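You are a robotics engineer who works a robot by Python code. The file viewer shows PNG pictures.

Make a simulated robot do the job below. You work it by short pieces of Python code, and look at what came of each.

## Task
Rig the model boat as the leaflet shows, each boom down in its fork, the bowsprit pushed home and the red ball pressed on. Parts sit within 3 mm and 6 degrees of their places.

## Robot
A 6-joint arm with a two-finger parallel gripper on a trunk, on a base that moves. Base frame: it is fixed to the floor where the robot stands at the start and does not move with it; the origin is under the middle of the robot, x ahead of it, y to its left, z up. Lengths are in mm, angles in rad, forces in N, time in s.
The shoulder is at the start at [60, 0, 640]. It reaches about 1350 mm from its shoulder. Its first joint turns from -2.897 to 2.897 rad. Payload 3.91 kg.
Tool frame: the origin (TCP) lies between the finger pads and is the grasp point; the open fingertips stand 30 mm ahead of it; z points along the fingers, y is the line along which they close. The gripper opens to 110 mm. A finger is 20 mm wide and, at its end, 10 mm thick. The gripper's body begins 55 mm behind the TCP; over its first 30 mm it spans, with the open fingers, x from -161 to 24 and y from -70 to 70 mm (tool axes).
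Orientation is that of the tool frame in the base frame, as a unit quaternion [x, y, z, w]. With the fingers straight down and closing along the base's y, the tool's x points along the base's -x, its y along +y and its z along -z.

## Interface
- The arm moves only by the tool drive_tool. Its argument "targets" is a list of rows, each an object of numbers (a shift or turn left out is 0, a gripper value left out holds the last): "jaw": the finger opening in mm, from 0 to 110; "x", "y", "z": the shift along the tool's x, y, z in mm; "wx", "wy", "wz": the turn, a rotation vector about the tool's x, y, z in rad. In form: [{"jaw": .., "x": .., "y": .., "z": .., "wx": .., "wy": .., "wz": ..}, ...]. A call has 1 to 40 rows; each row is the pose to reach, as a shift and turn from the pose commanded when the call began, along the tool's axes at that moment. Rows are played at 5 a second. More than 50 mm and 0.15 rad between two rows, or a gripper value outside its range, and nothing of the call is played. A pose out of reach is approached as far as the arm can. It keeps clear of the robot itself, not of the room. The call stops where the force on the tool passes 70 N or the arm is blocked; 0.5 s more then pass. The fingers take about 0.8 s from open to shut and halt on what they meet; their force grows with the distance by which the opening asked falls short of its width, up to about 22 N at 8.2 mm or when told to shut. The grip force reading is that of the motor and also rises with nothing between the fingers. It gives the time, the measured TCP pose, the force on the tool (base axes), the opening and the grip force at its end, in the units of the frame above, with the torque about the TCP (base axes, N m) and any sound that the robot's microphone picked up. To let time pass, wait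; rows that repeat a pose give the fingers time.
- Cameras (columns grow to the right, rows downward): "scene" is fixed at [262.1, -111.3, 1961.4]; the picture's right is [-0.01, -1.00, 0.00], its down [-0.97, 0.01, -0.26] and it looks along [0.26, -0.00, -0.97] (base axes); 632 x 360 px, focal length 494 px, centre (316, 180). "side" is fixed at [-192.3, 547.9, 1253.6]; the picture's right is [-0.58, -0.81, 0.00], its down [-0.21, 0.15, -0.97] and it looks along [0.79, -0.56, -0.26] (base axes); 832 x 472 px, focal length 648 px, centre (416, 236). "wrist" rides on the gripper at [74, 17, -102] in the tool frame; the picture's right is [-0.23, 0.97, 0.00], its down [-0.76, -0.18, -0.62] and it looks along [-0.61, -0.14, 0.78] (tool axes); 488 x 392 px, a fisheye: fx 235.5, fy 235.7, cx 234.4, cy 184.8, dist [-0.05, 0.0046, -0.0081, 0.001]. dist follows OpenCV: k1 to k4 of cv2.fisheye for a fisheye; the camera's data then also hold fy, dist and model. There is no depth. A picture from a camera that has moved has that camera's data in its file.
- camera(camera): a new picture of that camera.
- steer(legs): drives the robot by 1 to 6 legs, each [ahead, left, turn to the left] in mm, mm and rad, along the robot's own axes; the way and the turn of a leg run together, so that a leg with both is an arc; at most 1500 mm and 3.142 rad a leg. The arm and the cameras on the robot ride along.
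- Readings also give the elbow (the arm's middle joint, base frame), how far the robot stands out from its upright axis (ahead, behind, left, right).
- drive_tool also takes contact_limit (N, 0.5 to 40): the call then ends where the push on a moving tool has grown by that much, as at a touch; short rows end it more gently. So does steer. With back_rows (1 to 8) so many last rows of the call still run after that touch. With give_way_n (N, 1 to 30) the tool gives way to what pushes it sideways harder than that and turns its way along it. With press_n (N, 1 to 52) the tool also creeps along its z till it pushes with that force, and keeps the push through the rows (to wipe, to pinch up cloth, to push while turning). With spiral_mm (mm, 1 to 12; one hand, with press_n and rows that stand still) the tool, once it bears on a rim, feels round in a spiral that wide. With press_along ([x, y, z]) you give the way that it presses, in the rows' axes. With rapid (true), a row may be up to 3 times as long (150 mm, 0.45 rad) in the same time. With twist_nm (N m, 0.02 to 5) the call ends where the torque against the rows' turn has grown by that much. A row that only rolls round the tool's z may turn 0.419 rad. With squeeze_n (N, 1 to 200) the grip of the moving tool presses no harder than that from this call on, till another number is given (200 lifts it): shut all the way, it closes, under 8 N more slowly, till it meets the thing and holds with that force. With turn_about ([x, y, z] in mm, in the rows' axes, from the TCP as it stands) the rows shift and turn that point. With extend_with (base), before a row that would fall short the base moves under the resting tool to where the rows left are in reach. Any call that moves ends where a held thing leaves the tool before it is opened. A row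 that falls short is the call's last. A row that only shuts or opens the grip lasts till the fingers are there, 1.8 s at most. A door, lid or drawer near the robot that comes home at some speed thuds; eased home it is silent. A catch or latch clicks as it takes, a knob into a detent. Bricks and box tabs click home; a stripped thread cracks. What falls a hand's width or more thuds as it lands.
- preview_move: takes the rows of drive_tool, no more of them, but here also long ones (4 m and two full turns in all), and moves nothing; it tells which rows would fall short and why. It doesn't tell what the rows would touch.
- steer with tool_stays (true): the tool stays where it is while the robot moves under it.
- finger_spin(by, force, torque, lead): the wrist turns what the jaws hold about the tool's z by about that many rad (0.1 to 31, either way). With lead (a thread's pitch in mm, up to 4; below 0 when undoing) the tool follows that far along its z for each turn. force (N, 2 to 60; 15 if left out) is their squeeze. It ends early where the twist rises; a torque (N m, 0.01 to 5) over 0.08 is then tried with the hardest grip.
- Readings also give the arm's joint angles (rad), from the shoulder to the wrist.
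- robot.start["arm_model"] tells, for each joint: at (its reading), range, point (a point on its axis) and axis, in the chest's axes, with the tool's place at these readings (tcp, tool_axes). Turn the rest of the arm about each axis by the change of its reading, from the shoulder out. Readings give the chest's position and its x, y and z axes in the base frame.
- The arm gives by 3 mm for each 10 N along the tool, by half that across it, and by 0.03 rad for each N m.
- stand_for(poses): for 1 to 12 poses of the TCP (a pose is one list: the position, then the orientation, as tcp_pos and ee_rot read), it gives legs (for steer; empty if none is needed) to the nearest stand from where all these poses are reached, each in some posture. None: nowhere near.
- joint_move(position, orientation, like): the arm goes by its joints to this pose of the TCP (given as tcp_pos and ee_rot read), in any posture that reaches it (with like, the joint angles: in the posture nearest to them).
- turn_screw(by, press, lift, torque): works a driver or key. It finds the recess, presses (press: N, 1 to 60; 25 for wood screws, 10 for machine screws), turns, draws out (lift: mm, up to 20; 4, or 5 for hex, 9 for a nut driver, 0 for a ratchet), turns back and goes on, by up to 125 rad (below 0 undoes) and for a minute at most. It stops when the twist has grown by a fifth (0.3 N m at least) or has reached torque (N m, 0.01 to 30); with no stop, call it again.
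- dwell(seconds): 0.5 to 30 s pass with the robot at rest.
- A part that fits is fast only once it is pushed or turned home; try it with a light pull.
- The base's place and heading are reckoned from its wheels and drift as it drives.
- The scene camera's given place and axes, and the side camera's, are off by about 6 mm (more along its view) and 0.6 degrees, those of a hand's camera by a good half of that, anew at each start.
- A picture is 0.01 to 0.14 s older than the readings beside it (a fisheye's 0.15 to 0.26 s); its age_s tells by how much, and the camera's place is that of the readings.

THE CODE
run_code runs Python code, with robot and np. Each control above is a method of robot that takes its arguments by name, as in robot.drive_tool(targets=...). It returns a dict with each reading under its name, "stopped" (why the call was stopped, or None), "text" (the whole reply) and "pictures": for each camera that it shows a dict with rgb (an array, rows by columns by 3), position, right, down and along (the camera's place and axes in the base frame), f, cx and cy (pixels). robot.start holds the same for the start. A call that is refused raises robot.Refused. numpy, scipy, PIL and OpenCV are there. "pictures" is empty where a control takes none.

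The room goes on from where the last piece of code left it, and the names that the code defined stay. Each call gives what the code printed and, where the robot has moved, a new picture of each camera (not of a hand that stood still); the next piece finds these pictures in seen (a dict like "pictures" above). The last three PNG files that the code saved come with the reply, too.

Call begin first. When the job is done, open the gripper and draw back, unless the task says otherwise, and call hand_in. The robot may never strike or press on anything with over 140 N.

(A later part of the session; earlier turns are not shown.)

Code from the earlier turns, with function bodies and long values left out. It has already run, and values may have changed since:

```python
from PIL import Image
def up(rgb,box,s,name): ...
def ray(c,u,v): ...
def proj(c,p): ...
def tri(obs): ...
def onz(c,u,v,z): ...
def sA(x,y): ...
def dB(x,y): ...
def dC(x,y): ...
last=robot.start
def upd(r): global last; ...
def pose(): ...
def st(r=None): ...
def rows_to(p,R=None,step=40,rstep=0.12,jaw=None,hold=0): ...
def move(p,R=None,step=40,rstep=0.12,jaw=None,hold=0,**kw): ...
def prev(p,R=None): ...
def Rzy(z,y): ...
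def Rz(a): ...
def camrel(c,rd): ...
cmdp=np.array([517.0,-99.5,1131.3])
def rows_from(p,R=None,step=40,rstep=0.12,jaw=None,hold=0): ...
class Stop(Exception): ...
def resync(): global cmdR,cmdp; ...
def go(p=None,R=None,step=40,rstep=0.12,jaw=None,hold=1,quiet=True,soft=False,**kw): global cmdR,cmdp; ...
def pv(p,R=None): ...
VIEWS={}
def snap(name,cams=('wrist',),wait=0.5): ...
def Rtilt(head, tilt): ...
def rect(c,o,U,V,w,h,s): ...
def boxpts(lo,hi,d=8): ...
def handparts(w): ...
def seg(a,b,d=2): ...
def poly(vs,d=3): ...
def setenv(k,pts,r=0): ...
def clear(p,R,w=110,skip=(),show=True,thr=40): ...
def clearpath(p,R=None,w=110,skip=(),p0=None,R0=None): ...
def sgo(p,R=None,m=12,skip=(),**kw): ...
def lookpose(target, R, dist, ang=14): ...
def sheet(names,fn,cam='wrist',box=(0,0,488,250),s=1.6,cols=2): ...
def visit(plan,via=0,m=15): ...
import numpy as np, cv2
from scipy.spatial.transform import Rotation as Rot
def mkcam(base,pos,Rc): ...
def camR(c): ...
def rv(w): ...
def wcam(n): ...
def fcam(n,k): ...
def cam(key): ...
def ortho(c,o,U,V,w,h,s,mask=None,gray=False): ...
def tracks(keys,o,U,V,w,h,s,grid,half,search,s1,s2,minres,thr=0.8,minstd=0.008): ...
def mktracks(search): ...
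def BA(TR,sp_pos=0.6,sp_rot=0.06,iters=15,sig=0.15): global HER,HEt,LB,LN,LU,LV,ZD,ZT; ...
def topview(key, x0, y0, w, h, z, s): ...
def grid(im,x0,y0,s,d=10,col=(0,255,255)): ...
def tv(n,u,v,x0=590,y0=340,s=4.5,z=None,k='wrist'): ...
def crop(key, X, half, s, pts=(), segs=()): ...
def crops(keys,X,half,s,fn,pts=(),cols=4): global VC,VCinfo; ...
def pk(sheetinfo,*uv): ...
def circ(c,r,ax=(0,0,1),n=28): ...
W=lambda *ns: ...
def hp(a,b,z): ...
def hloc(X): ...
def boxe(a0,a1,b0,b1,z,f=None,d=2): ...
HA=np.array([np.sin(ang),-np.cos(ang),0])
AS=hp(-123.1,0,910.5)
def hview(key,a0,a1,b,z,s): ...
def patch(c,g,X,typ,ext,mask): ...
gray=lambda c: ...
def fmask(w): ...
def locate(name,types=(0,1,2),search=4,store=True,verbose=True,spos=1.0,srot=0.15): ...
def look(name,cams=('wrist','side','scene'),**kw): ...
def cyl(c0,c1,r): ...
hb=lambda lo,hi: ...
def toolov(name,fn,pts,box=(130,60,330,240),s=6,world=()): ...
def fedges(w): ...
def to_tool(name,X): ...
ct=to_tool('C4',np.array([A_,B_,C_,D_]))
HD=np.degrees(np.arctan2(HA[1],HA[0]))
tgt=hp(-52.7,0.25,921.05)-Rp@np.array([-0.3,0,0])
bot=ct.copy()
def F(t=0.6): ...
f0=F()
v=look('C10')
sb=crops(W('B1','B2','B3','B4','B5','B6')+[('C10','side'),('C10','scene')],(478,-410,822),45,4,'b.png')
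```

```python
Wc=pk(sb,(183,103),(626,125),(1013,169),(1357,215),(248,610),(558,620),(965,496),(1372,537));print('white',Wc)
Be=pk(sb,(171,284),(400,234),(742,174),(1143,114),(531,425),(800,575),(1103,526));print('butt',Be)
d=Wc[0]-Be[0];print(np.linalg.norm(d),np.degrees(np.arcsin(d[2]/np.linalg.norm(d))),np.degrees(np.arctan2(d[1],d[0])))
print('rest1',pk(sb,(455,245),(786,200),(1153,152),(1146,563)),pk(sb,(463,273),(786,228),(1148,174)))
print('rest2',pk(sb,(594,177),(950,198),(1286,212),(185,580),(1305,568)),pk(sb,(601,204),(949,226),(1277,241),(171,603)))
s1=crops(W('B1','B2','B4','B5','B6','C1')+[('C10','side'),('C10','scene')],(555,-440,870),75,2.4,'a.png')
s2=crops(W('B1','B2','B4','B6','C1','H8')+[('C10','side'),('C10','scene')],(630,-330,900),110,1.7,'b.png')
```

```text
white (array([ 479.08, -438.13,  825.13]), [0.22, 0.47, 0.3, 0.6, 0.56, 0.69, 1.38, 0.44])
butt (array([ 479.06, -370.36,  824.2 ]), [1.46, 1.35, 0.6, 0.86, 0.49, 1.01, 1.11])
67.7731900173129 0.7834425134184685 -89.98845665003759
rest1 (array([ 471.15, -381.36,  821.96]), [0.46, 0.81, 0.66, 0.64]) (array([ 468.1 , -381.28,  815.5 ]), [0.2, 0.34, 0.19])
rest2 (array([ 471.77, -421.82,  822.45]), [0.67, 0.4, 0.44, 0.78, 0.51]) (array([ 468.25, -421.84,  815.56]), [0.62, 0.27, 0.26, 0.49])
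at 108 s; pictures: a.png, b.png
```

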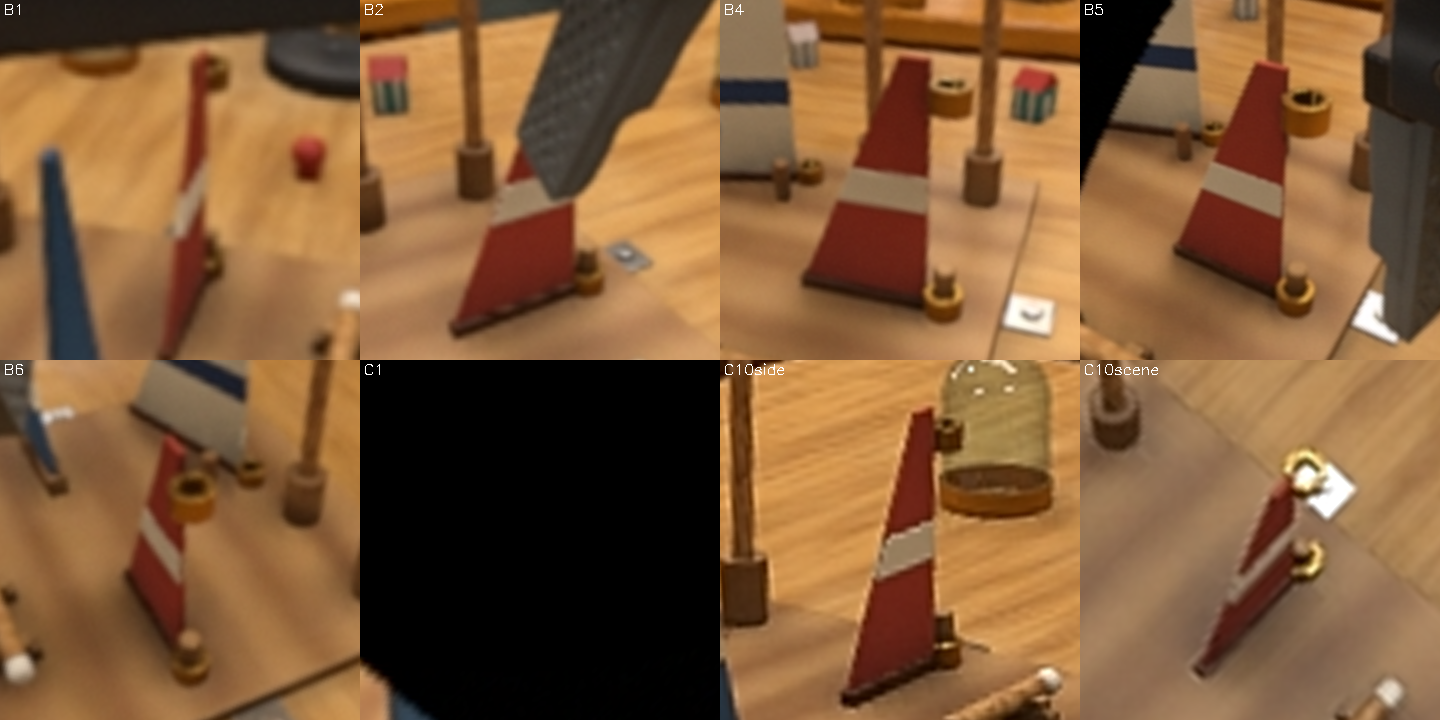

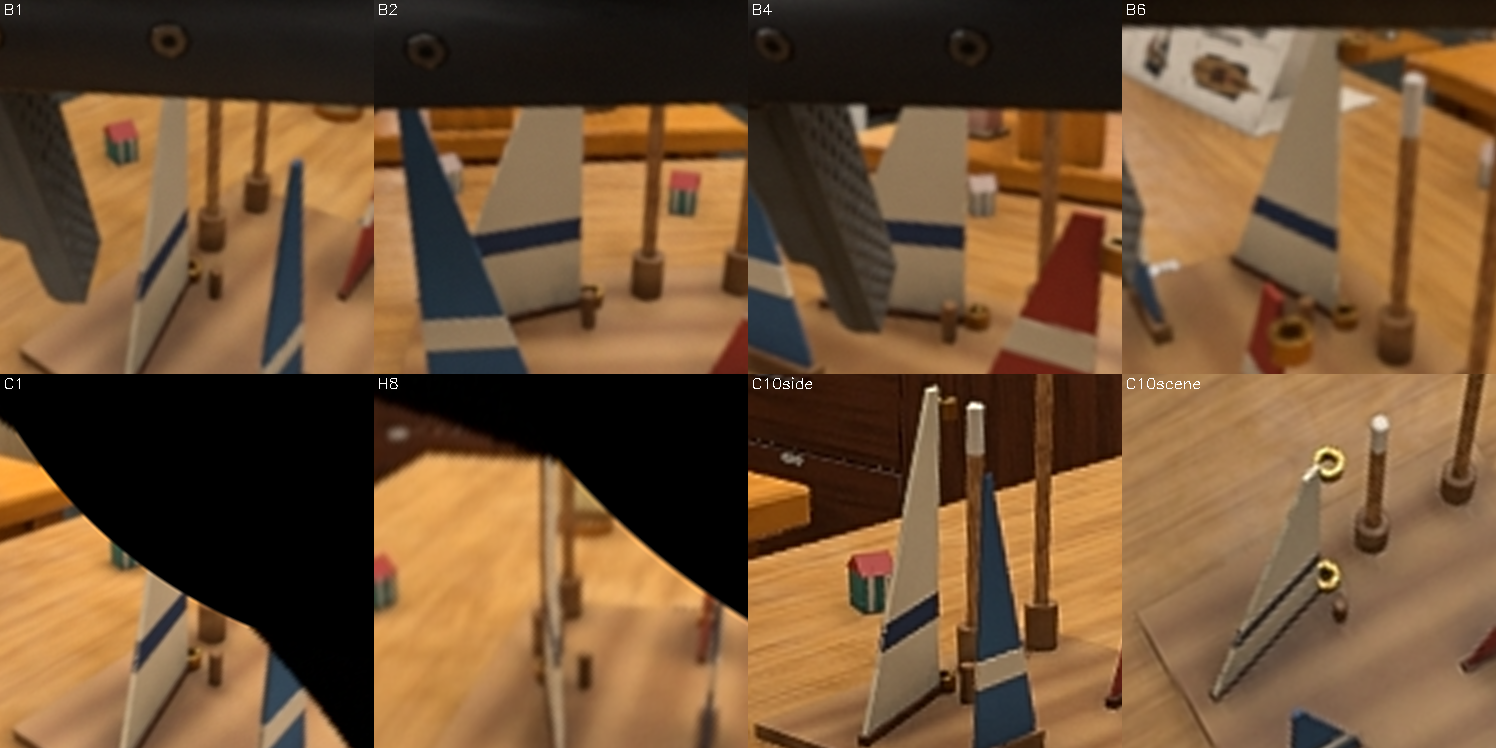

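```python
print('miz top ring',pk(s1,(951,86),(1307,98),(193,487),(1305,467)))
print('miz low ring',pk(s1,(588,274),(943,294),(1296,287),(189,659),(1306,559)))
print('miz peg top',pk(s1,(588,253),(945,272),(1297,268),(189,638)))
print('miz clew',pk(s1,(455,326),(806,276),(1178,246),(129,572),(848,694),(1199,670)))
print('miz top luff',pk(s1,(930,59),(1288,67),(178,443),(931,408)))
print('miz top leech',pk(s1,(899,57),(1259,61),(168,436),(915,411)))
print('main low ring',pk(s2,(592,291),(977,311),(1346,311),(1326,574),(192,266)))
print('main clew',pk(s2,(1235,257),(864,738),(1216,694)))
print('main top ring',pk(s2,(949,399),(1329,461),(1353,35)))
print('main peg top',pk(s2,(588,303),(949,303),(215,271),(215,656),(1341,603)))
print('mastS top',pk(s2,(1415,77),(976,406),(1380,424)))
print('mastS sock',pk(s2,(648,259),(1397,318),(212,216),(1373,525)))
print('mastT sock',pk(s2,(257,180),(1041,606),(1459,481),(738,258)))
print('jib top',pk(s2,(297,161),(989,474),(1298,713)))
print('mastT top',tri([(cam(('C10','scene')),490,104),(cam(('C10','side')),586.2,164.5)]))
```

```text
miz top ring (array([ 549.88, -461.71,  915.64]), [0.43, 0.68, 0.65, 0.51])
miz low ring (array([ 548.72, -461.64,  819.84]), [1.62, 0.62, 1.97, 0.29, 1.21])
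miz peg top (array([ 549.65, -461.2 ,  831.51]), [2.09, 0.89, 1.64, 0.94])
miz clew (array([ 548.64, -395.27,  815.23]), [0.27, 0.6, 0.19, 0.76, 1.01, 1.4])
miz top luff (array([ 548.85, -453.03,  925.99]), [1.11, 1.25, 2.29, 0.92])
miz top leech (array([ 549.06, -442.42,  925.32]), [1.06, 0.7, 0.29, 0.62])
main low ring (array([ 643.86, -351.82,  819.74]), [0.13, 0.37, 0.45, 0.92, 1.5])
main clew (array([ 612.46, -252.37,  815.17]), [0.51, 0.38, 0.34])
main top ring (array([ 642.42, -352.38,  992.37]), [2.14, 1.87, 0.94])
main peg top (array([ 619.07, -345.96,  830.58]), [3.21, 3.19, 0.27, 0.79, 1.02])
mastS top (array([ 653.61, -391.16,  979.51]), [0.76, 0.63, 0.98])
mastS sock (array([ 653.08, -390.64,  836.63]), [0.58, 0.93, 0.34, 1.07])
mastT sock (array([ 650.1 , -451.82,  838.62]), [1.32, 1.12, 0.89, 1.42])
jib top (array([ 531.18, -264.13,  980.69]), [1.07, 1.06, 0.07])
mastT top (array([ 653.3 , -454.95, 1060.83]), [0.24, 0.24])
at 108 s; pictures: none, as the robot has not moved
```

```python
ZB=812.4
setenv('board',boxpts((450,-480,801),(690,-240,ZB),4))
setenv('mastT',np.vstack([cyl((653.3,-454,812),(653.3,-455,1061),5),cyl((653,-454,812),(653,-454,838),10)]))
setenv('mastS',np.vstack([cyl((653.3,-391,812),(653.5,-391,980),5),cyl((653,-391,812),(653,-391,838),10)]))
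setenv('main',np.vstack([poly([(612.5,-252,812),(641.5,-344,812),(641,-344,1003),(638,-334,1003)],2),cyl((643.8,-352,812),(643.8,-352,820),7),cyl((643,-352,986),(643,-352,995),7)]),2.5)
setenv('miz',np.vstack([poly([(548.7,-395,812),(549,-453,812),(549,-453,926),(549,-442,926)],2),cyl((549.5,-461.6,812),(549.5,-461.6,832),7),cyl((549.8,-461.7,907),(549.8,-461.7,916),7)]),2.5)
setenv('jib',poly([(531,-262,812),(531,-313,812),(531,-267,981),(531,-262,981)],2),3)
setenv('ball',cyl((522,-586,800),(522,-586,827),10))
setenv('decor',np.vstack([cyl((515,-745,800),(515,-745,850),62),cyl((700,-700,800),(700,-700,880),32),boxpts((470,-960,800),(660,-820,835))]))
def Ry(a): return Rot.from_euler('y',a,degrees=True).as_matrix()
Rb=Ry(-12)@Rtilt(-90,0);print(Rb)
G=np.array([479.07,-401.5,824.5]);pg=G-Rb[:,2]*25
clear(pg,Rb,20)
sgo([500,-100,1060],Rtilt(-90,0),jaw=40);sgo([440,-400,1060],Rb);sgo(pg-Rb[:,2]*45,Rb,m=10)
v=look('S1')
sb=crops(W('S1','B3','B4','B2'),G,48,7,'a.png',[seg((479.07,-370.4,824.5),(479.07,-443,824.5)),circ((479.07,-370.4,824.5),4.5,(0,1,0))],cols=2)
```

```text
[[-0.    0.98  0.21]
 [ 1.    0.    0.  ]
 [-0.    0.21 -0.98]]
[(3.4, 'fing', 'board'), (17.5, 'fing', 'table'), (18.7, 'body', 'miz'), (24.5, 'brown', 'miz'), (34.0, 'cam', 'jib')]
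S1 too few 0
at 115 s; pictures: scene, wrist, side, a.png
```

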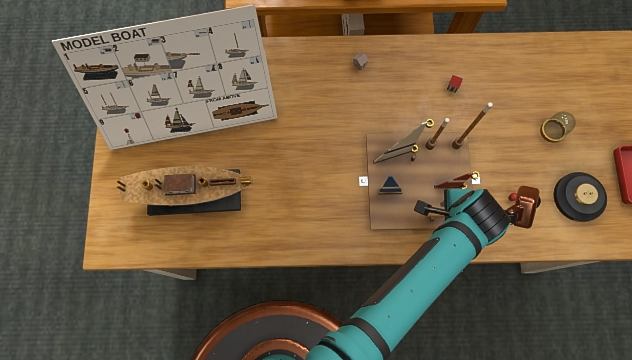

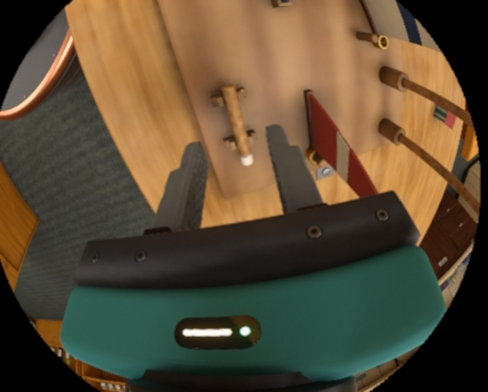

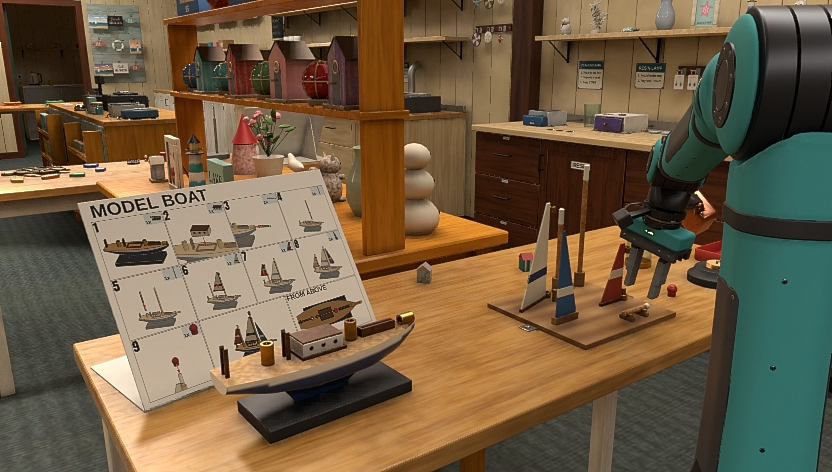

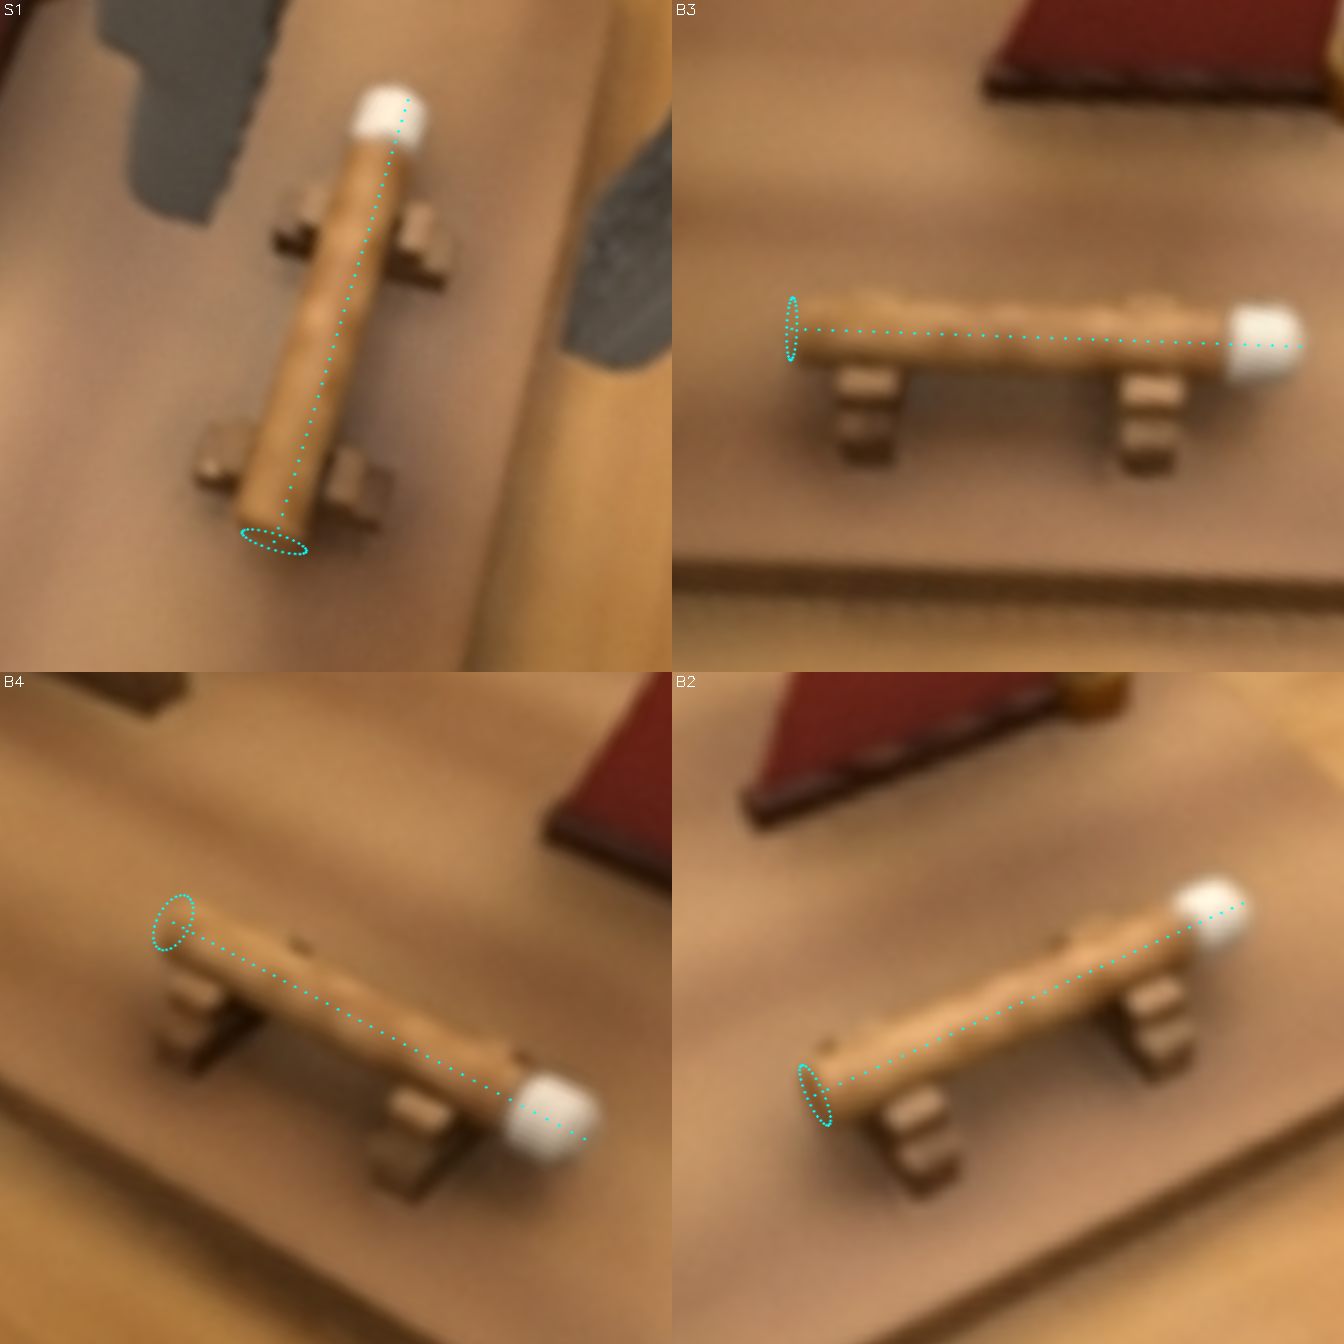

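```python
Wc=pk(sb,(391,116),(1266,341),(552,1117),(1213,912));Be=pk(sb,(274,535),(795,331),(180,930),(820,1095));print(Wc,Be)
Wc=Wc[0];Be=Be[0];d=Wc-Be;yaw=np.degrees(np.arctan2(d[1],d[0]));print(yaw,d)
yaw=-88.6
Rb=Rz(yaw+90)@Ry(-12)@Rtilt(-90,0)
G=Be+d*((-403.5-Be[1])/d[1]);G[2]=824.6;print(G);pg=G-Rb[:,2]*25
clear(pg,Rb,20)
go(pg-Rb[:,2]*20,Rb,jaw=20,hold=3)
go(pg,Rb,step=5,contact_limit=3)
v=look('S2')
toolov('S2','a.png',[seg((34,0,25),(-40,0,25))]+fedges(20),box=(160,50,310,220),s=6)
```

```text
(array([ 479.9 , -438.2 ,  824.86]), [1.16, 0.3, 0.67, 0.37]) (array([ 479.38, -371.26,  823.53]), [0.22, 0.48, 0.27, 0.08])
-89.55411837009748 [  0.52 -66.93   1.33]
[ 479.63 -403.5   824.6 ]
[(3.3, 'fing', 'board'), (17.3, 'body', 'miz'), (17.6, 'fing', 'table'), (22.6, 'brown', 'miz'), (36.5, 'cam', 'jib')]
S2 too few 0
at 118 s; pictures: scene, wrist, side, a.png
```

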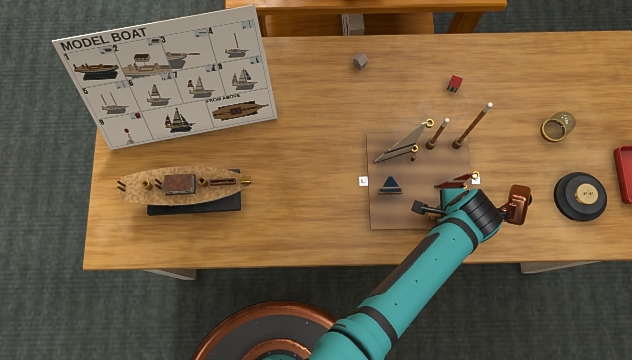

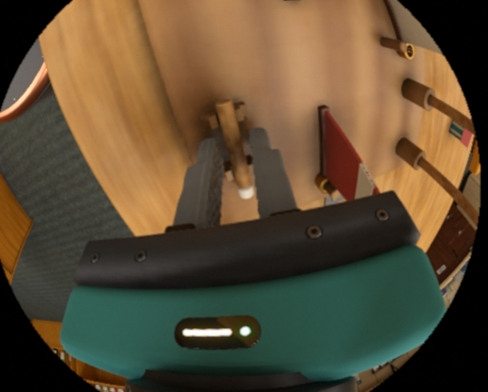

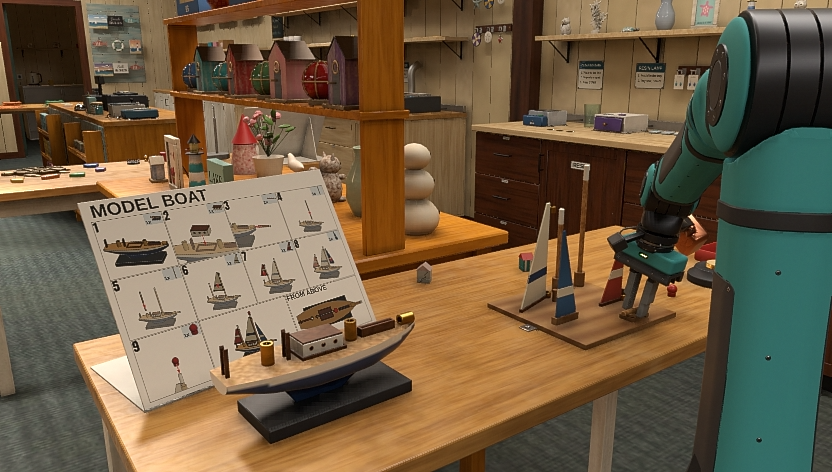

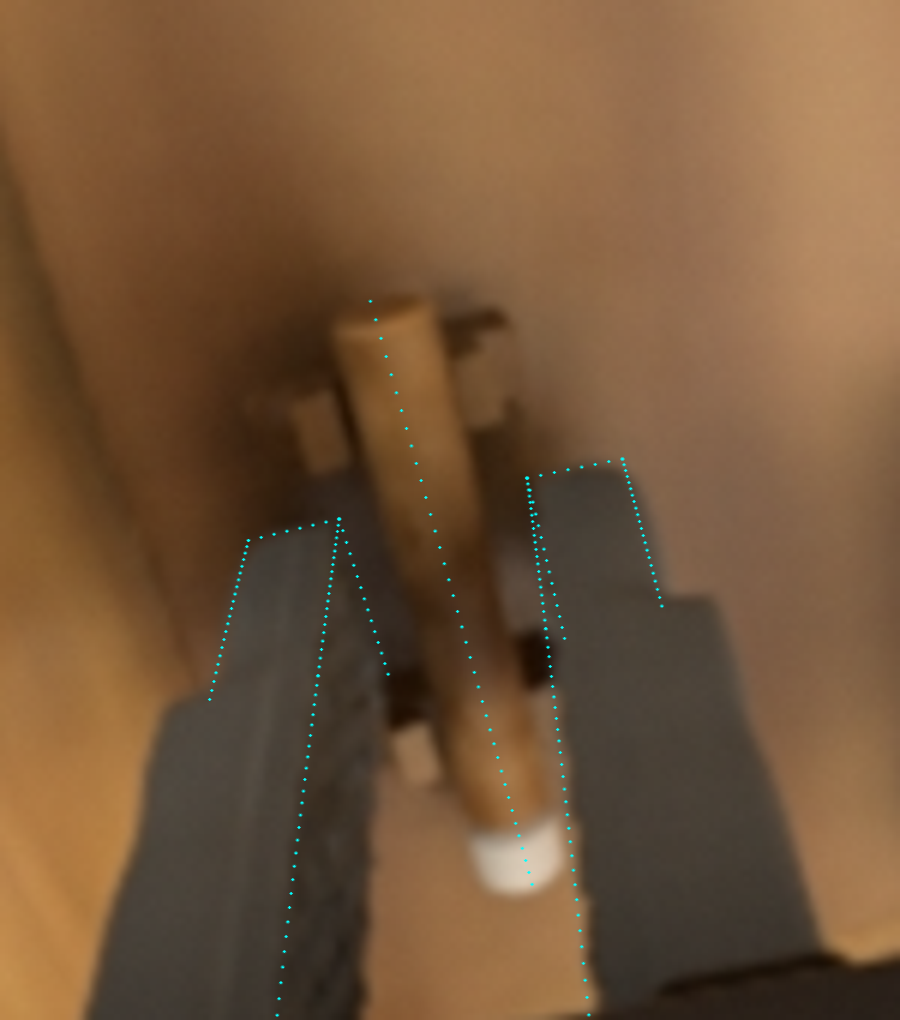

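```python
Rb=Rz(0.4)@Ry(-12)@Rtilt(-90,0)
go(pg,Rb)
go(jaw=0,hold=6,squeeze_n=20,quiet=False)
snap('S3')
go(cmdp+[0,0,15],step=4,quiet=False)
go(cmdp+[-20,0,45],step=15)
v=snap('S4',('wrist','side','scene'))
Image.fromarray(np.hstack([toolov(n,None,[seg((32.5,0,25),(-40,0,25)),circ((32.5,0,25),4.5,(1,0,0))],box=(170,70,290,220),s=6) for n in ('S3','S4')])).save('a.png')
```

```text
err [ 0.9  0.2 -0.2] [0.18 0.23 0.19]
t 120.5 pos [475.3, -403.4, 848.9] q [0.7, 0.707, 0.074, 0.071] F [0.1, -0.2, 0.9] T [0.01, -0.03, -0.01] w 8.5 ff 22.1 stop None
    mean force: [-0.16, -0.01, 0.31]
    joints allow a turn about the tool's z of: [2.269, -3.665]
err [ 1.3  0.1 -0.3] [0.18 0.23 0.19]
t 122.2 pos [475.7, -403.5, 863.8] q [0.7, 0.707, 0.074, 0.071] F [0.2, -0.5, 0.1] T [0.02, 0.03, 0.01] w 8.5 ff 21.5 stop None
    joints allow a turn about the tool's z of: [2.269, -3.665]
at 124 s; pictures: scene, wrist, side, a.png
```

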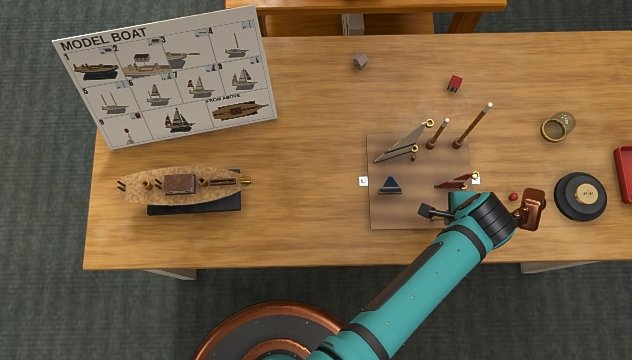

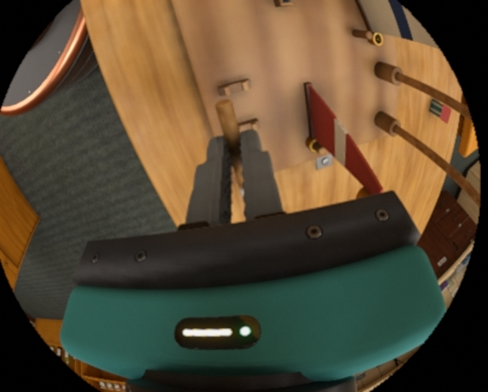

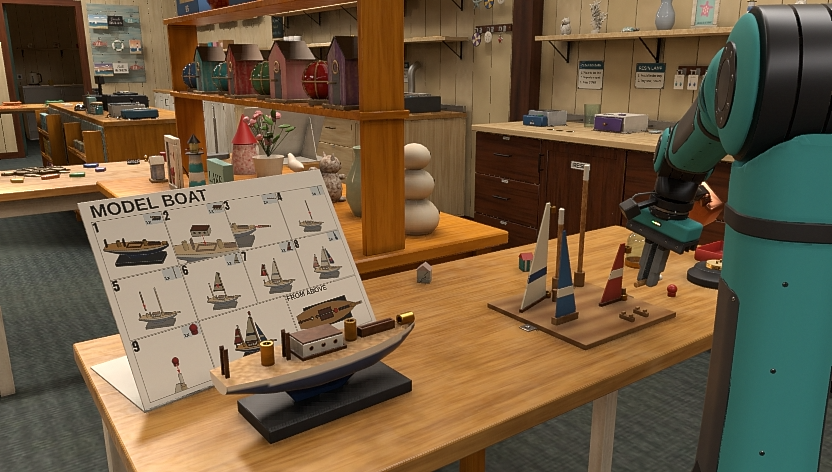

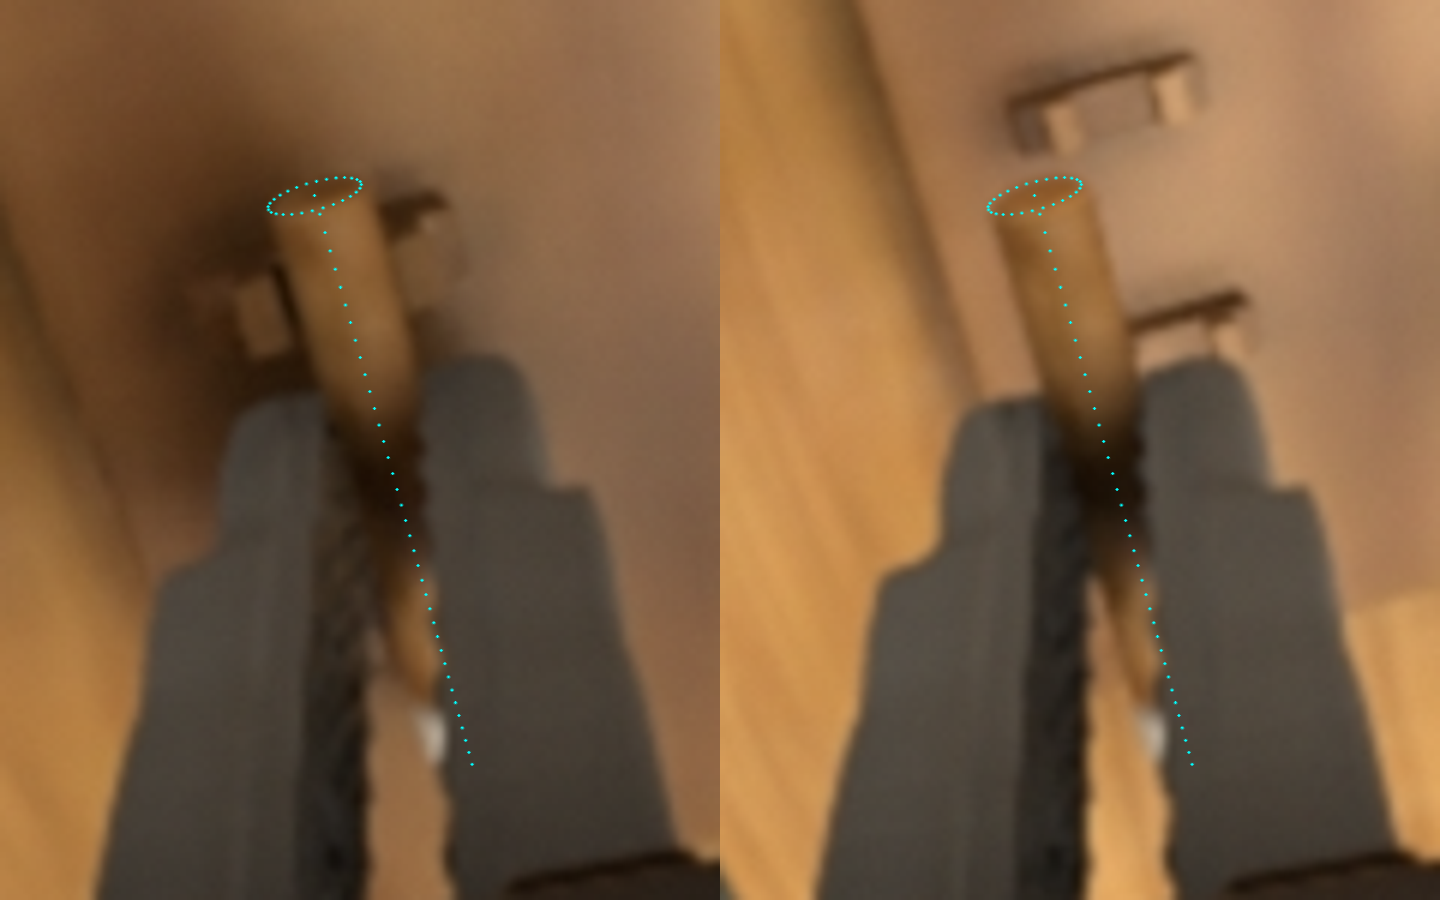

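```python
BT=np.array([32.2,0.2,25.0])
sgo([440,-400,1020],Rb);sgo([440,-100,1020],Rtilt(HD,0))
Rp=Rtilt(HD,0)
ps=hp(106.7+12,0.2,890.5)-Rp@BT
sgo(ps+[0,0,60],Rp);v=look('S5')
sgo(ps,Rp,m=5,step=20);v=look('S6')
def tipw(n,t): v=VIEWS[n];return v.get('ep',v['cmdp'])+v.get('eR',v['cmdR'])@np.array(t,float)
print(hloc(tipw('S6',BT)))
tb=[circ(hp(84.6,0.2,890.5),8,HA),circ(hp(106.7,0.2,890.5),8,HA)]
crops([('S6','wrist'),('S6','side'),('S5','wrist'),('S5','side')],hp(108,0,890.5),32,10,'a.png',tb+[circ(tipw('S6',BT),4.5,HA),circ(tipw('S5',BT),4.5,HA)],cols=2)
```

```text
S5 inl [(13, 13), (0, 0), (14, 14)] dp [0.02 0.7  0.14] dr [-0.01 -0.07 -0.04] sd [0.45 0.36 0.19]
S6 inl [(5, 5), (0, 0), (16, 17)] dp [ 0.03 -0.03 -0.97] dr [-0.08 -0.1  -0.03] sd [0.32 0.31 0.16]
[118.77   0.29 889.48]
at 131 s; pictures: scene, wrist, side, a.png
```

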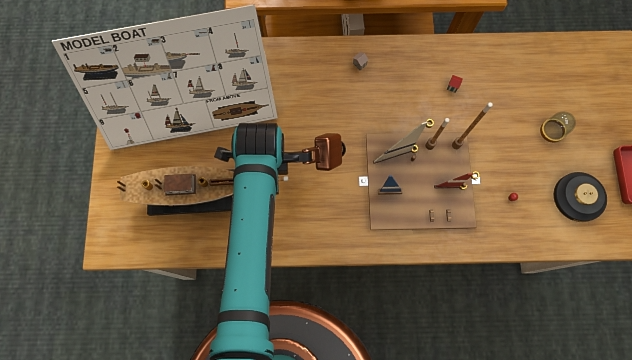

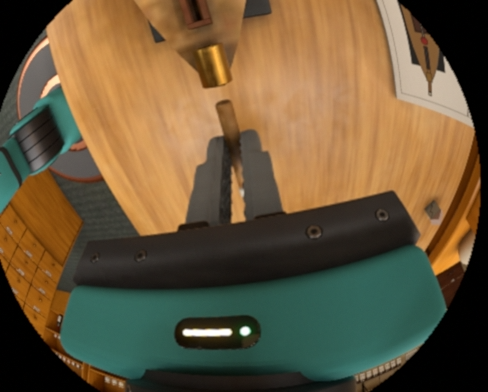

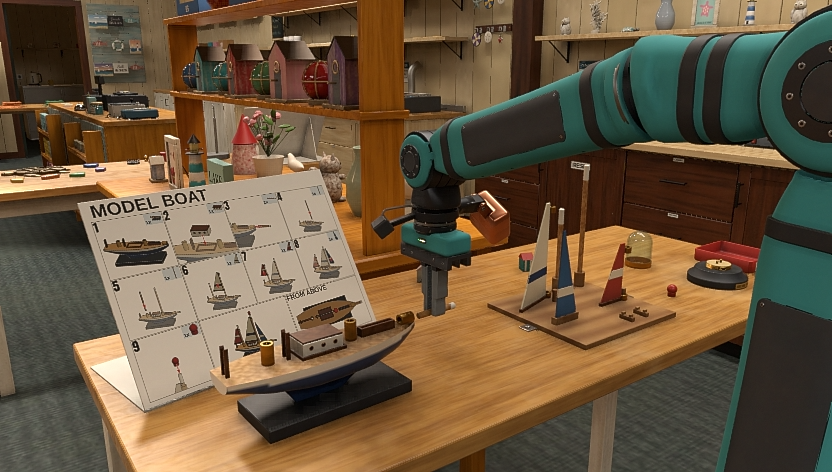

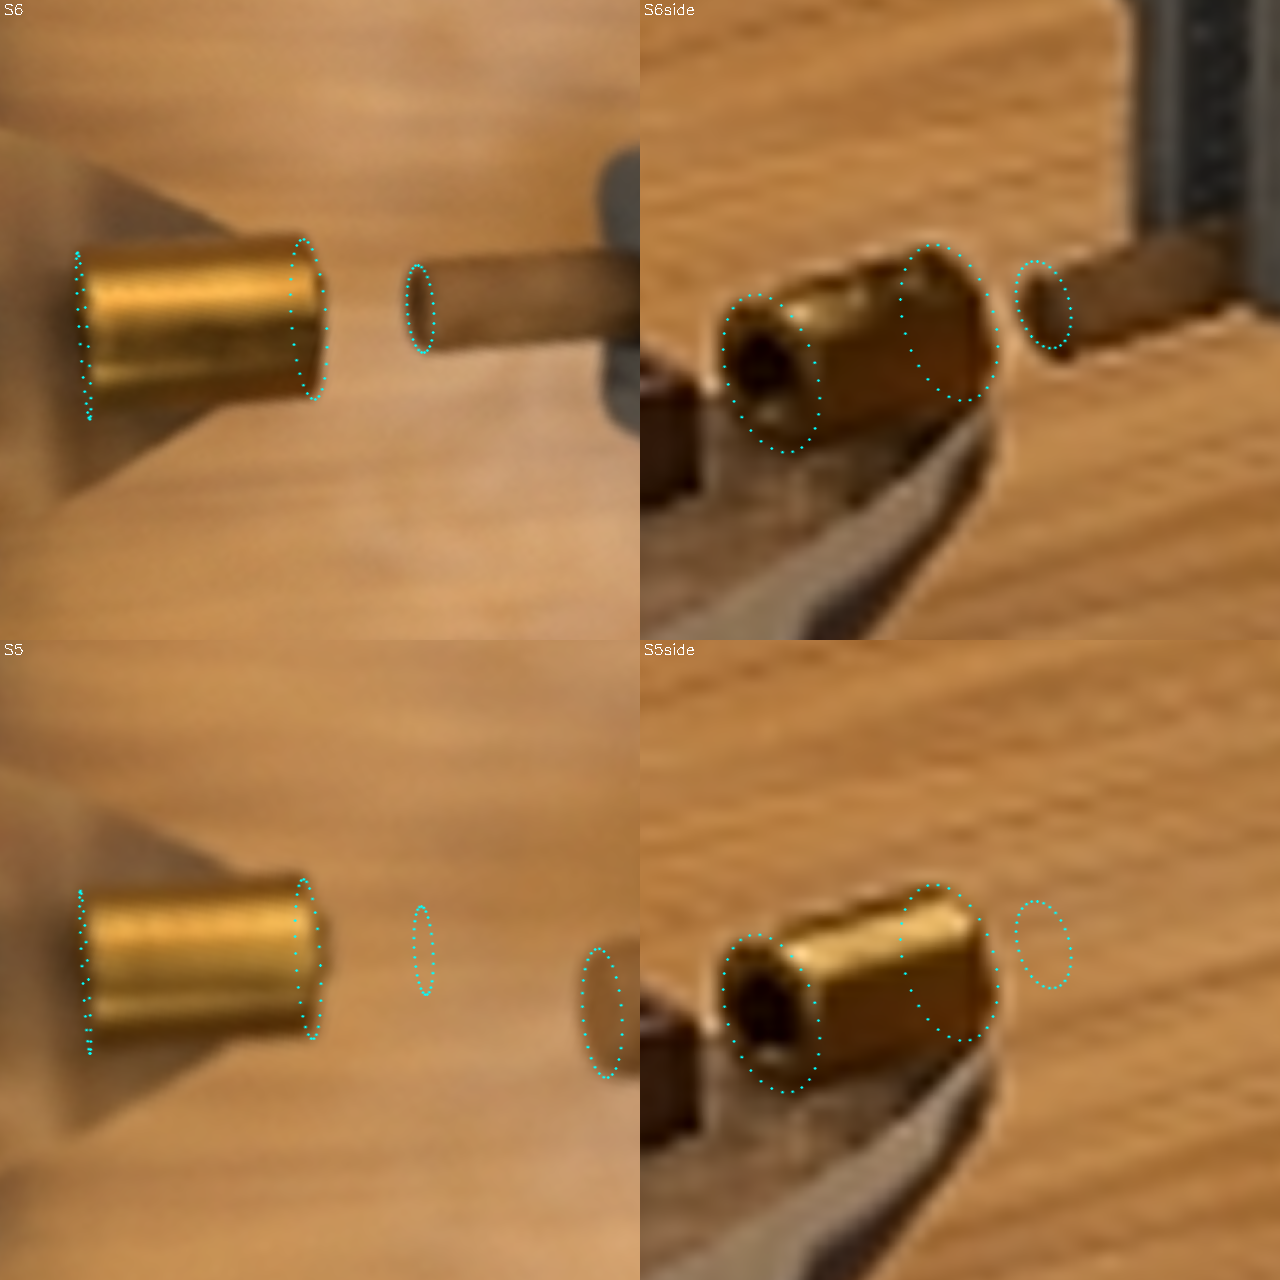

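```python
BT=np.array([32.2,0.3,26.1])
go(cmdp+[0,0,2.2]-HA*8.5,step=3);v=look('S7');print(hloc(tipw('S7',BT)))
ax=[seg(tipw('S7',BT)+[0,0,4.5],tipw('S7',BT+[-72,0,0])+[0,0,4.5]),circ(tipw('S7',BT),4.5,HA),circ(tipw('S7',BT+[-72,0,0]),5,HA)]
crops([('S7','wrist'),('S7','side')],hp(108,0,890.5),24,15,'a.png',tb+ax[1:],cols=2)
crops([('S7','side')],hp(135,0,890.5),50,10,'b.png',tb+ax[1:],cols=1)
```

```text
S7 inl [(6, 6), (0, 1), (11, 15)] dp [ 0.45  0.25 -0.29] dr [-0.09 -0.05 -0.09] sd [0.3  0.25 0.18]
[110.02   0.83 891.26]
at 133 s; pictures: scene, wrist, side, a.png, b.png
```

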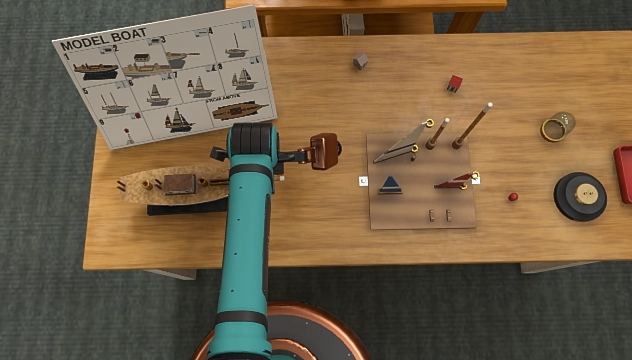

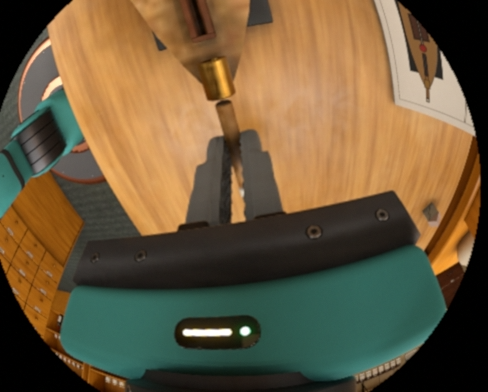

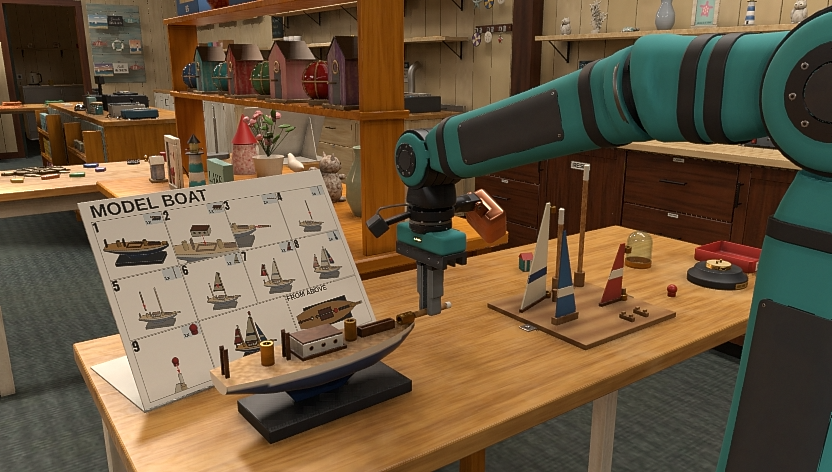

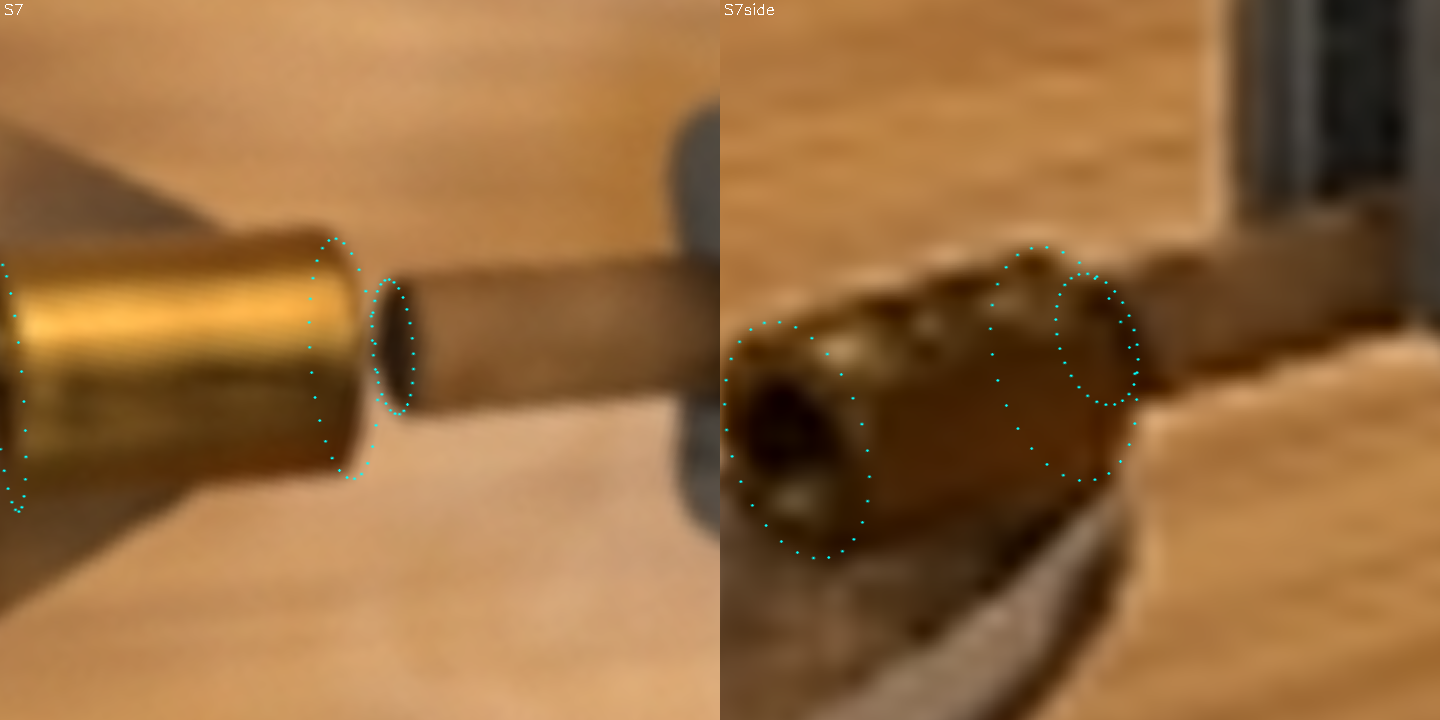

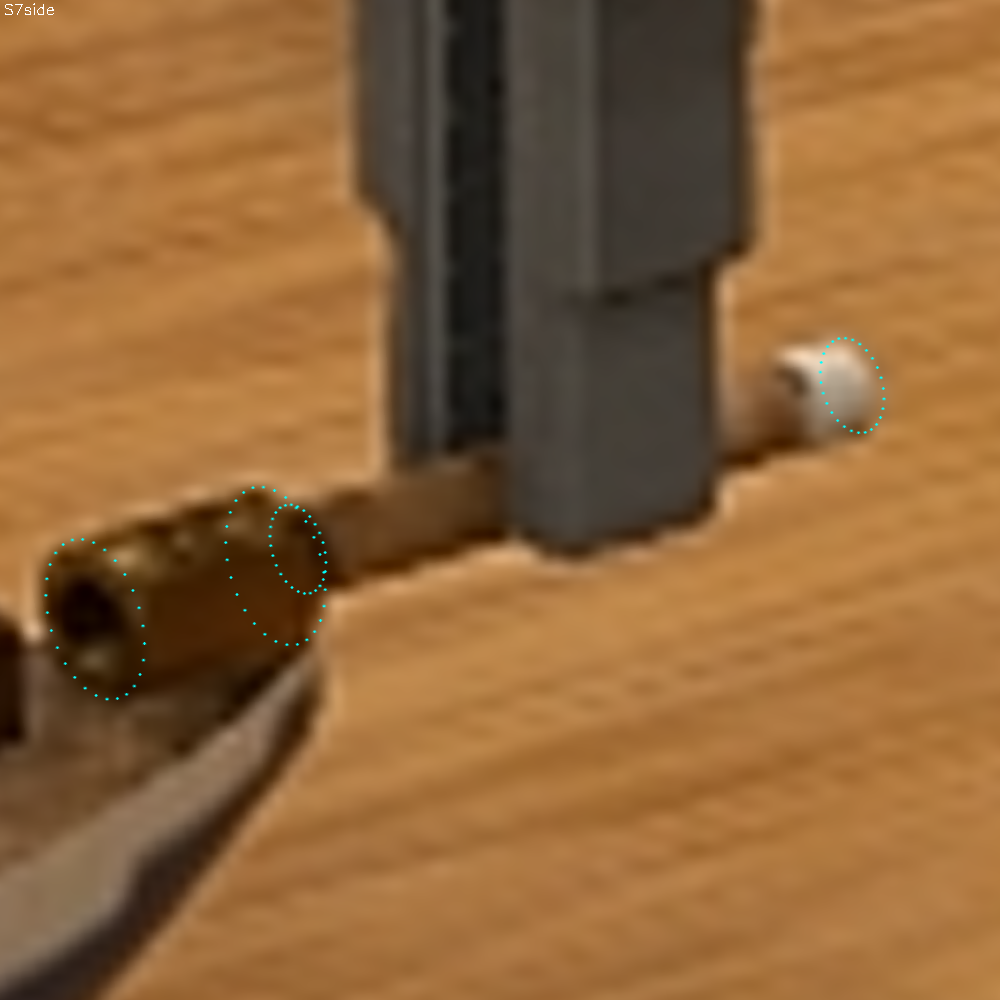

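```python
def feed(dirv,total,step,lim,f0=None,lat=None,verbose=True,t=0.5):
    dirv=np.array(dirv,float);f0=F(1.0) if f0 is None else f0;s=0
    while s<total-1e-6:
        d=min(step,total-s);go(cmdp+dirv*d,step=2.0,hold=0);s+=d
        f=F(t)-f0;ax=-f@dirv;la=np.linalg.norm(f+ax*dirv)
        if verbose: print('%.1f'%s,cmdp.round(1),'F',f.round(1),'ax %.1f'%ax,'T',last['wrist_torque'],[l for l in last['text'].split('\n') if 'sound' in l or 'heard' in l])
        if ax>lim or la>(lat or lim): break
    return s,f
go(cmdp+[0,0,-0.5])
f0=F(1.5);print(f0)
feed(-HA,12,1.5,2.5,f0)
v=look('S8');print(hloc(tipw('S8',BT)))
```

```text
[-0.11  0.02  0.07]
1.5 [551.9   2.2 917.2] F [ 0.2 -0.3 -0.3] ax 0.3 T [0.0, 0.01, 0.01] []
3.0 [551.8   3.6 917.2] F [ 0.3  0.3 -0.2] ax -0.3 T [-0.03, -0.02, -0.01] []
4.5 [551.7   5.1 917.2] F [ 0.4 -0.1 -0.2] ax 0.1 T [0.01, -0.02, 0.02] []
6.0 [551.7   6.6 917.2] F [ 0.  -0.1 -0.3] ax 0.1 T [0.02, 0.0, 0.0] []
7.5 [551.6   8.1 917.2] F [ 0.6  0.2 -0. ] ax -0.2 T [0.03, 0.02, -0.03] []
9.0 [551.5   9.6 917.2] F [-0.1 -0.1 -0.3] ax 0.1 T [-0.01, 0.02, 0.02] []
10.5 [551.4  11.1 917.2] F [ 0.  -0.8 -1.7] ax 0.8 T [-0.04, -0.02, 0.02] []
12.0 [551.4  12.6 917.2] F [-0.3 -0.2 -0.7] ax 0.1 T [0.0, -0.03, 0.0] []
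S8 inl [(9, 9), (2, 3), (13, 14)] dp [ 0.07  0.55 -0.32] dr [-0.11 -0.13 -0.07] sd [0.19 0.15 0.16]
[ 97.71   0.49 890.72]
at 143 s; pictures: scene, wrist, side
```

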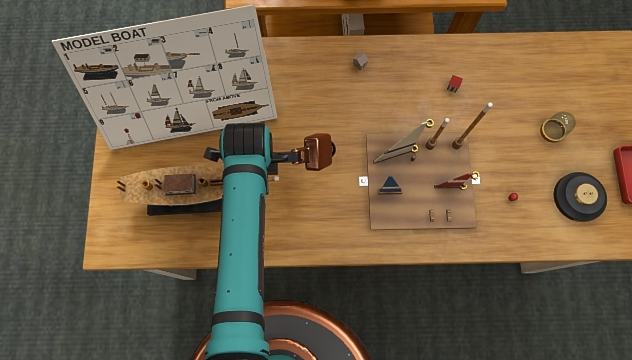

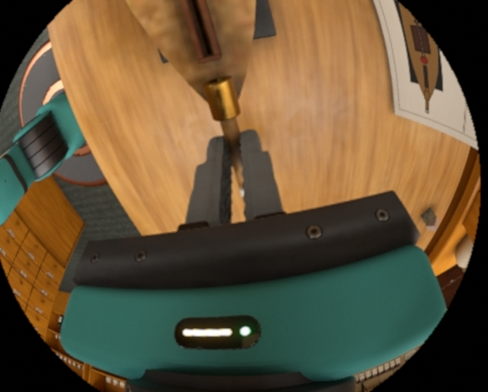

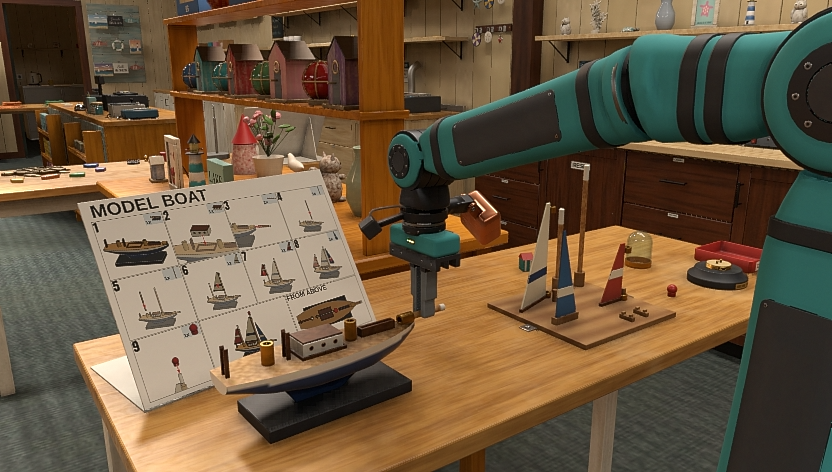

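```python
go(cmdp+[0,0,-0.3])
feed(-HA,11,1.5,3,f0)
v=look('S9');print(hloc(tipw('S9',BT)))
crops([('S9','wrist'),('S9','side')],hp(100,0,890.5),30,12,'a.png',tb,cols=2)
```

```text
1.5 [551.3  14.1 916.9] F [-0.3  0.2 -0.2] ax -0.2 T [0.0, 0.0, 0.0] []
3.0 [551.2  15.6 916.9] F [ 0.4  0.  -0.4] ax 0.0 T [0.0, -0.01, -0.01] []
4.5 [551.2  17.1 916.9] F [ 0.   0.2 -0.1] ax -0.2 T [-0.01, 0.0, 0.0] []
6.0 [551.1  18.6 916.9] F [ 0.2 -0.1 -0.3] ax 0.1 T [0.0, -0.02, 0.01] []
7.5 [551.   20.1 916.9] F [-0.   0.  -0.2] ax -0.1 T [0.02, 0.0, 0.0] []
9.0 [551.   21.6 916.9] F [0.  0.1 0.2] ax -0.1 T [0.0, -0.02, 0.01] []
10.5 [550.9  23.1 916.9] F [0.2 0.  0.2] ax -0.0 T [0.01, -0.01, 0.01] []
11.0 [550.9  23.6 916.9] F [-0.1 -0.1 -0.1] ax 0.1 T [0.0, 0.01, 0.0] []
S9 inl [(13, 13), (3, 6), (15, 16)] dp [ 0.01 -0.13 -0.29] dr [-0.12 -0.1  -0.1 ] sd [0.16 0.14 0.16]
[ 87.39   0.41 890.44]
at 152 s; pictures: scene, wrist, side, a.png
```

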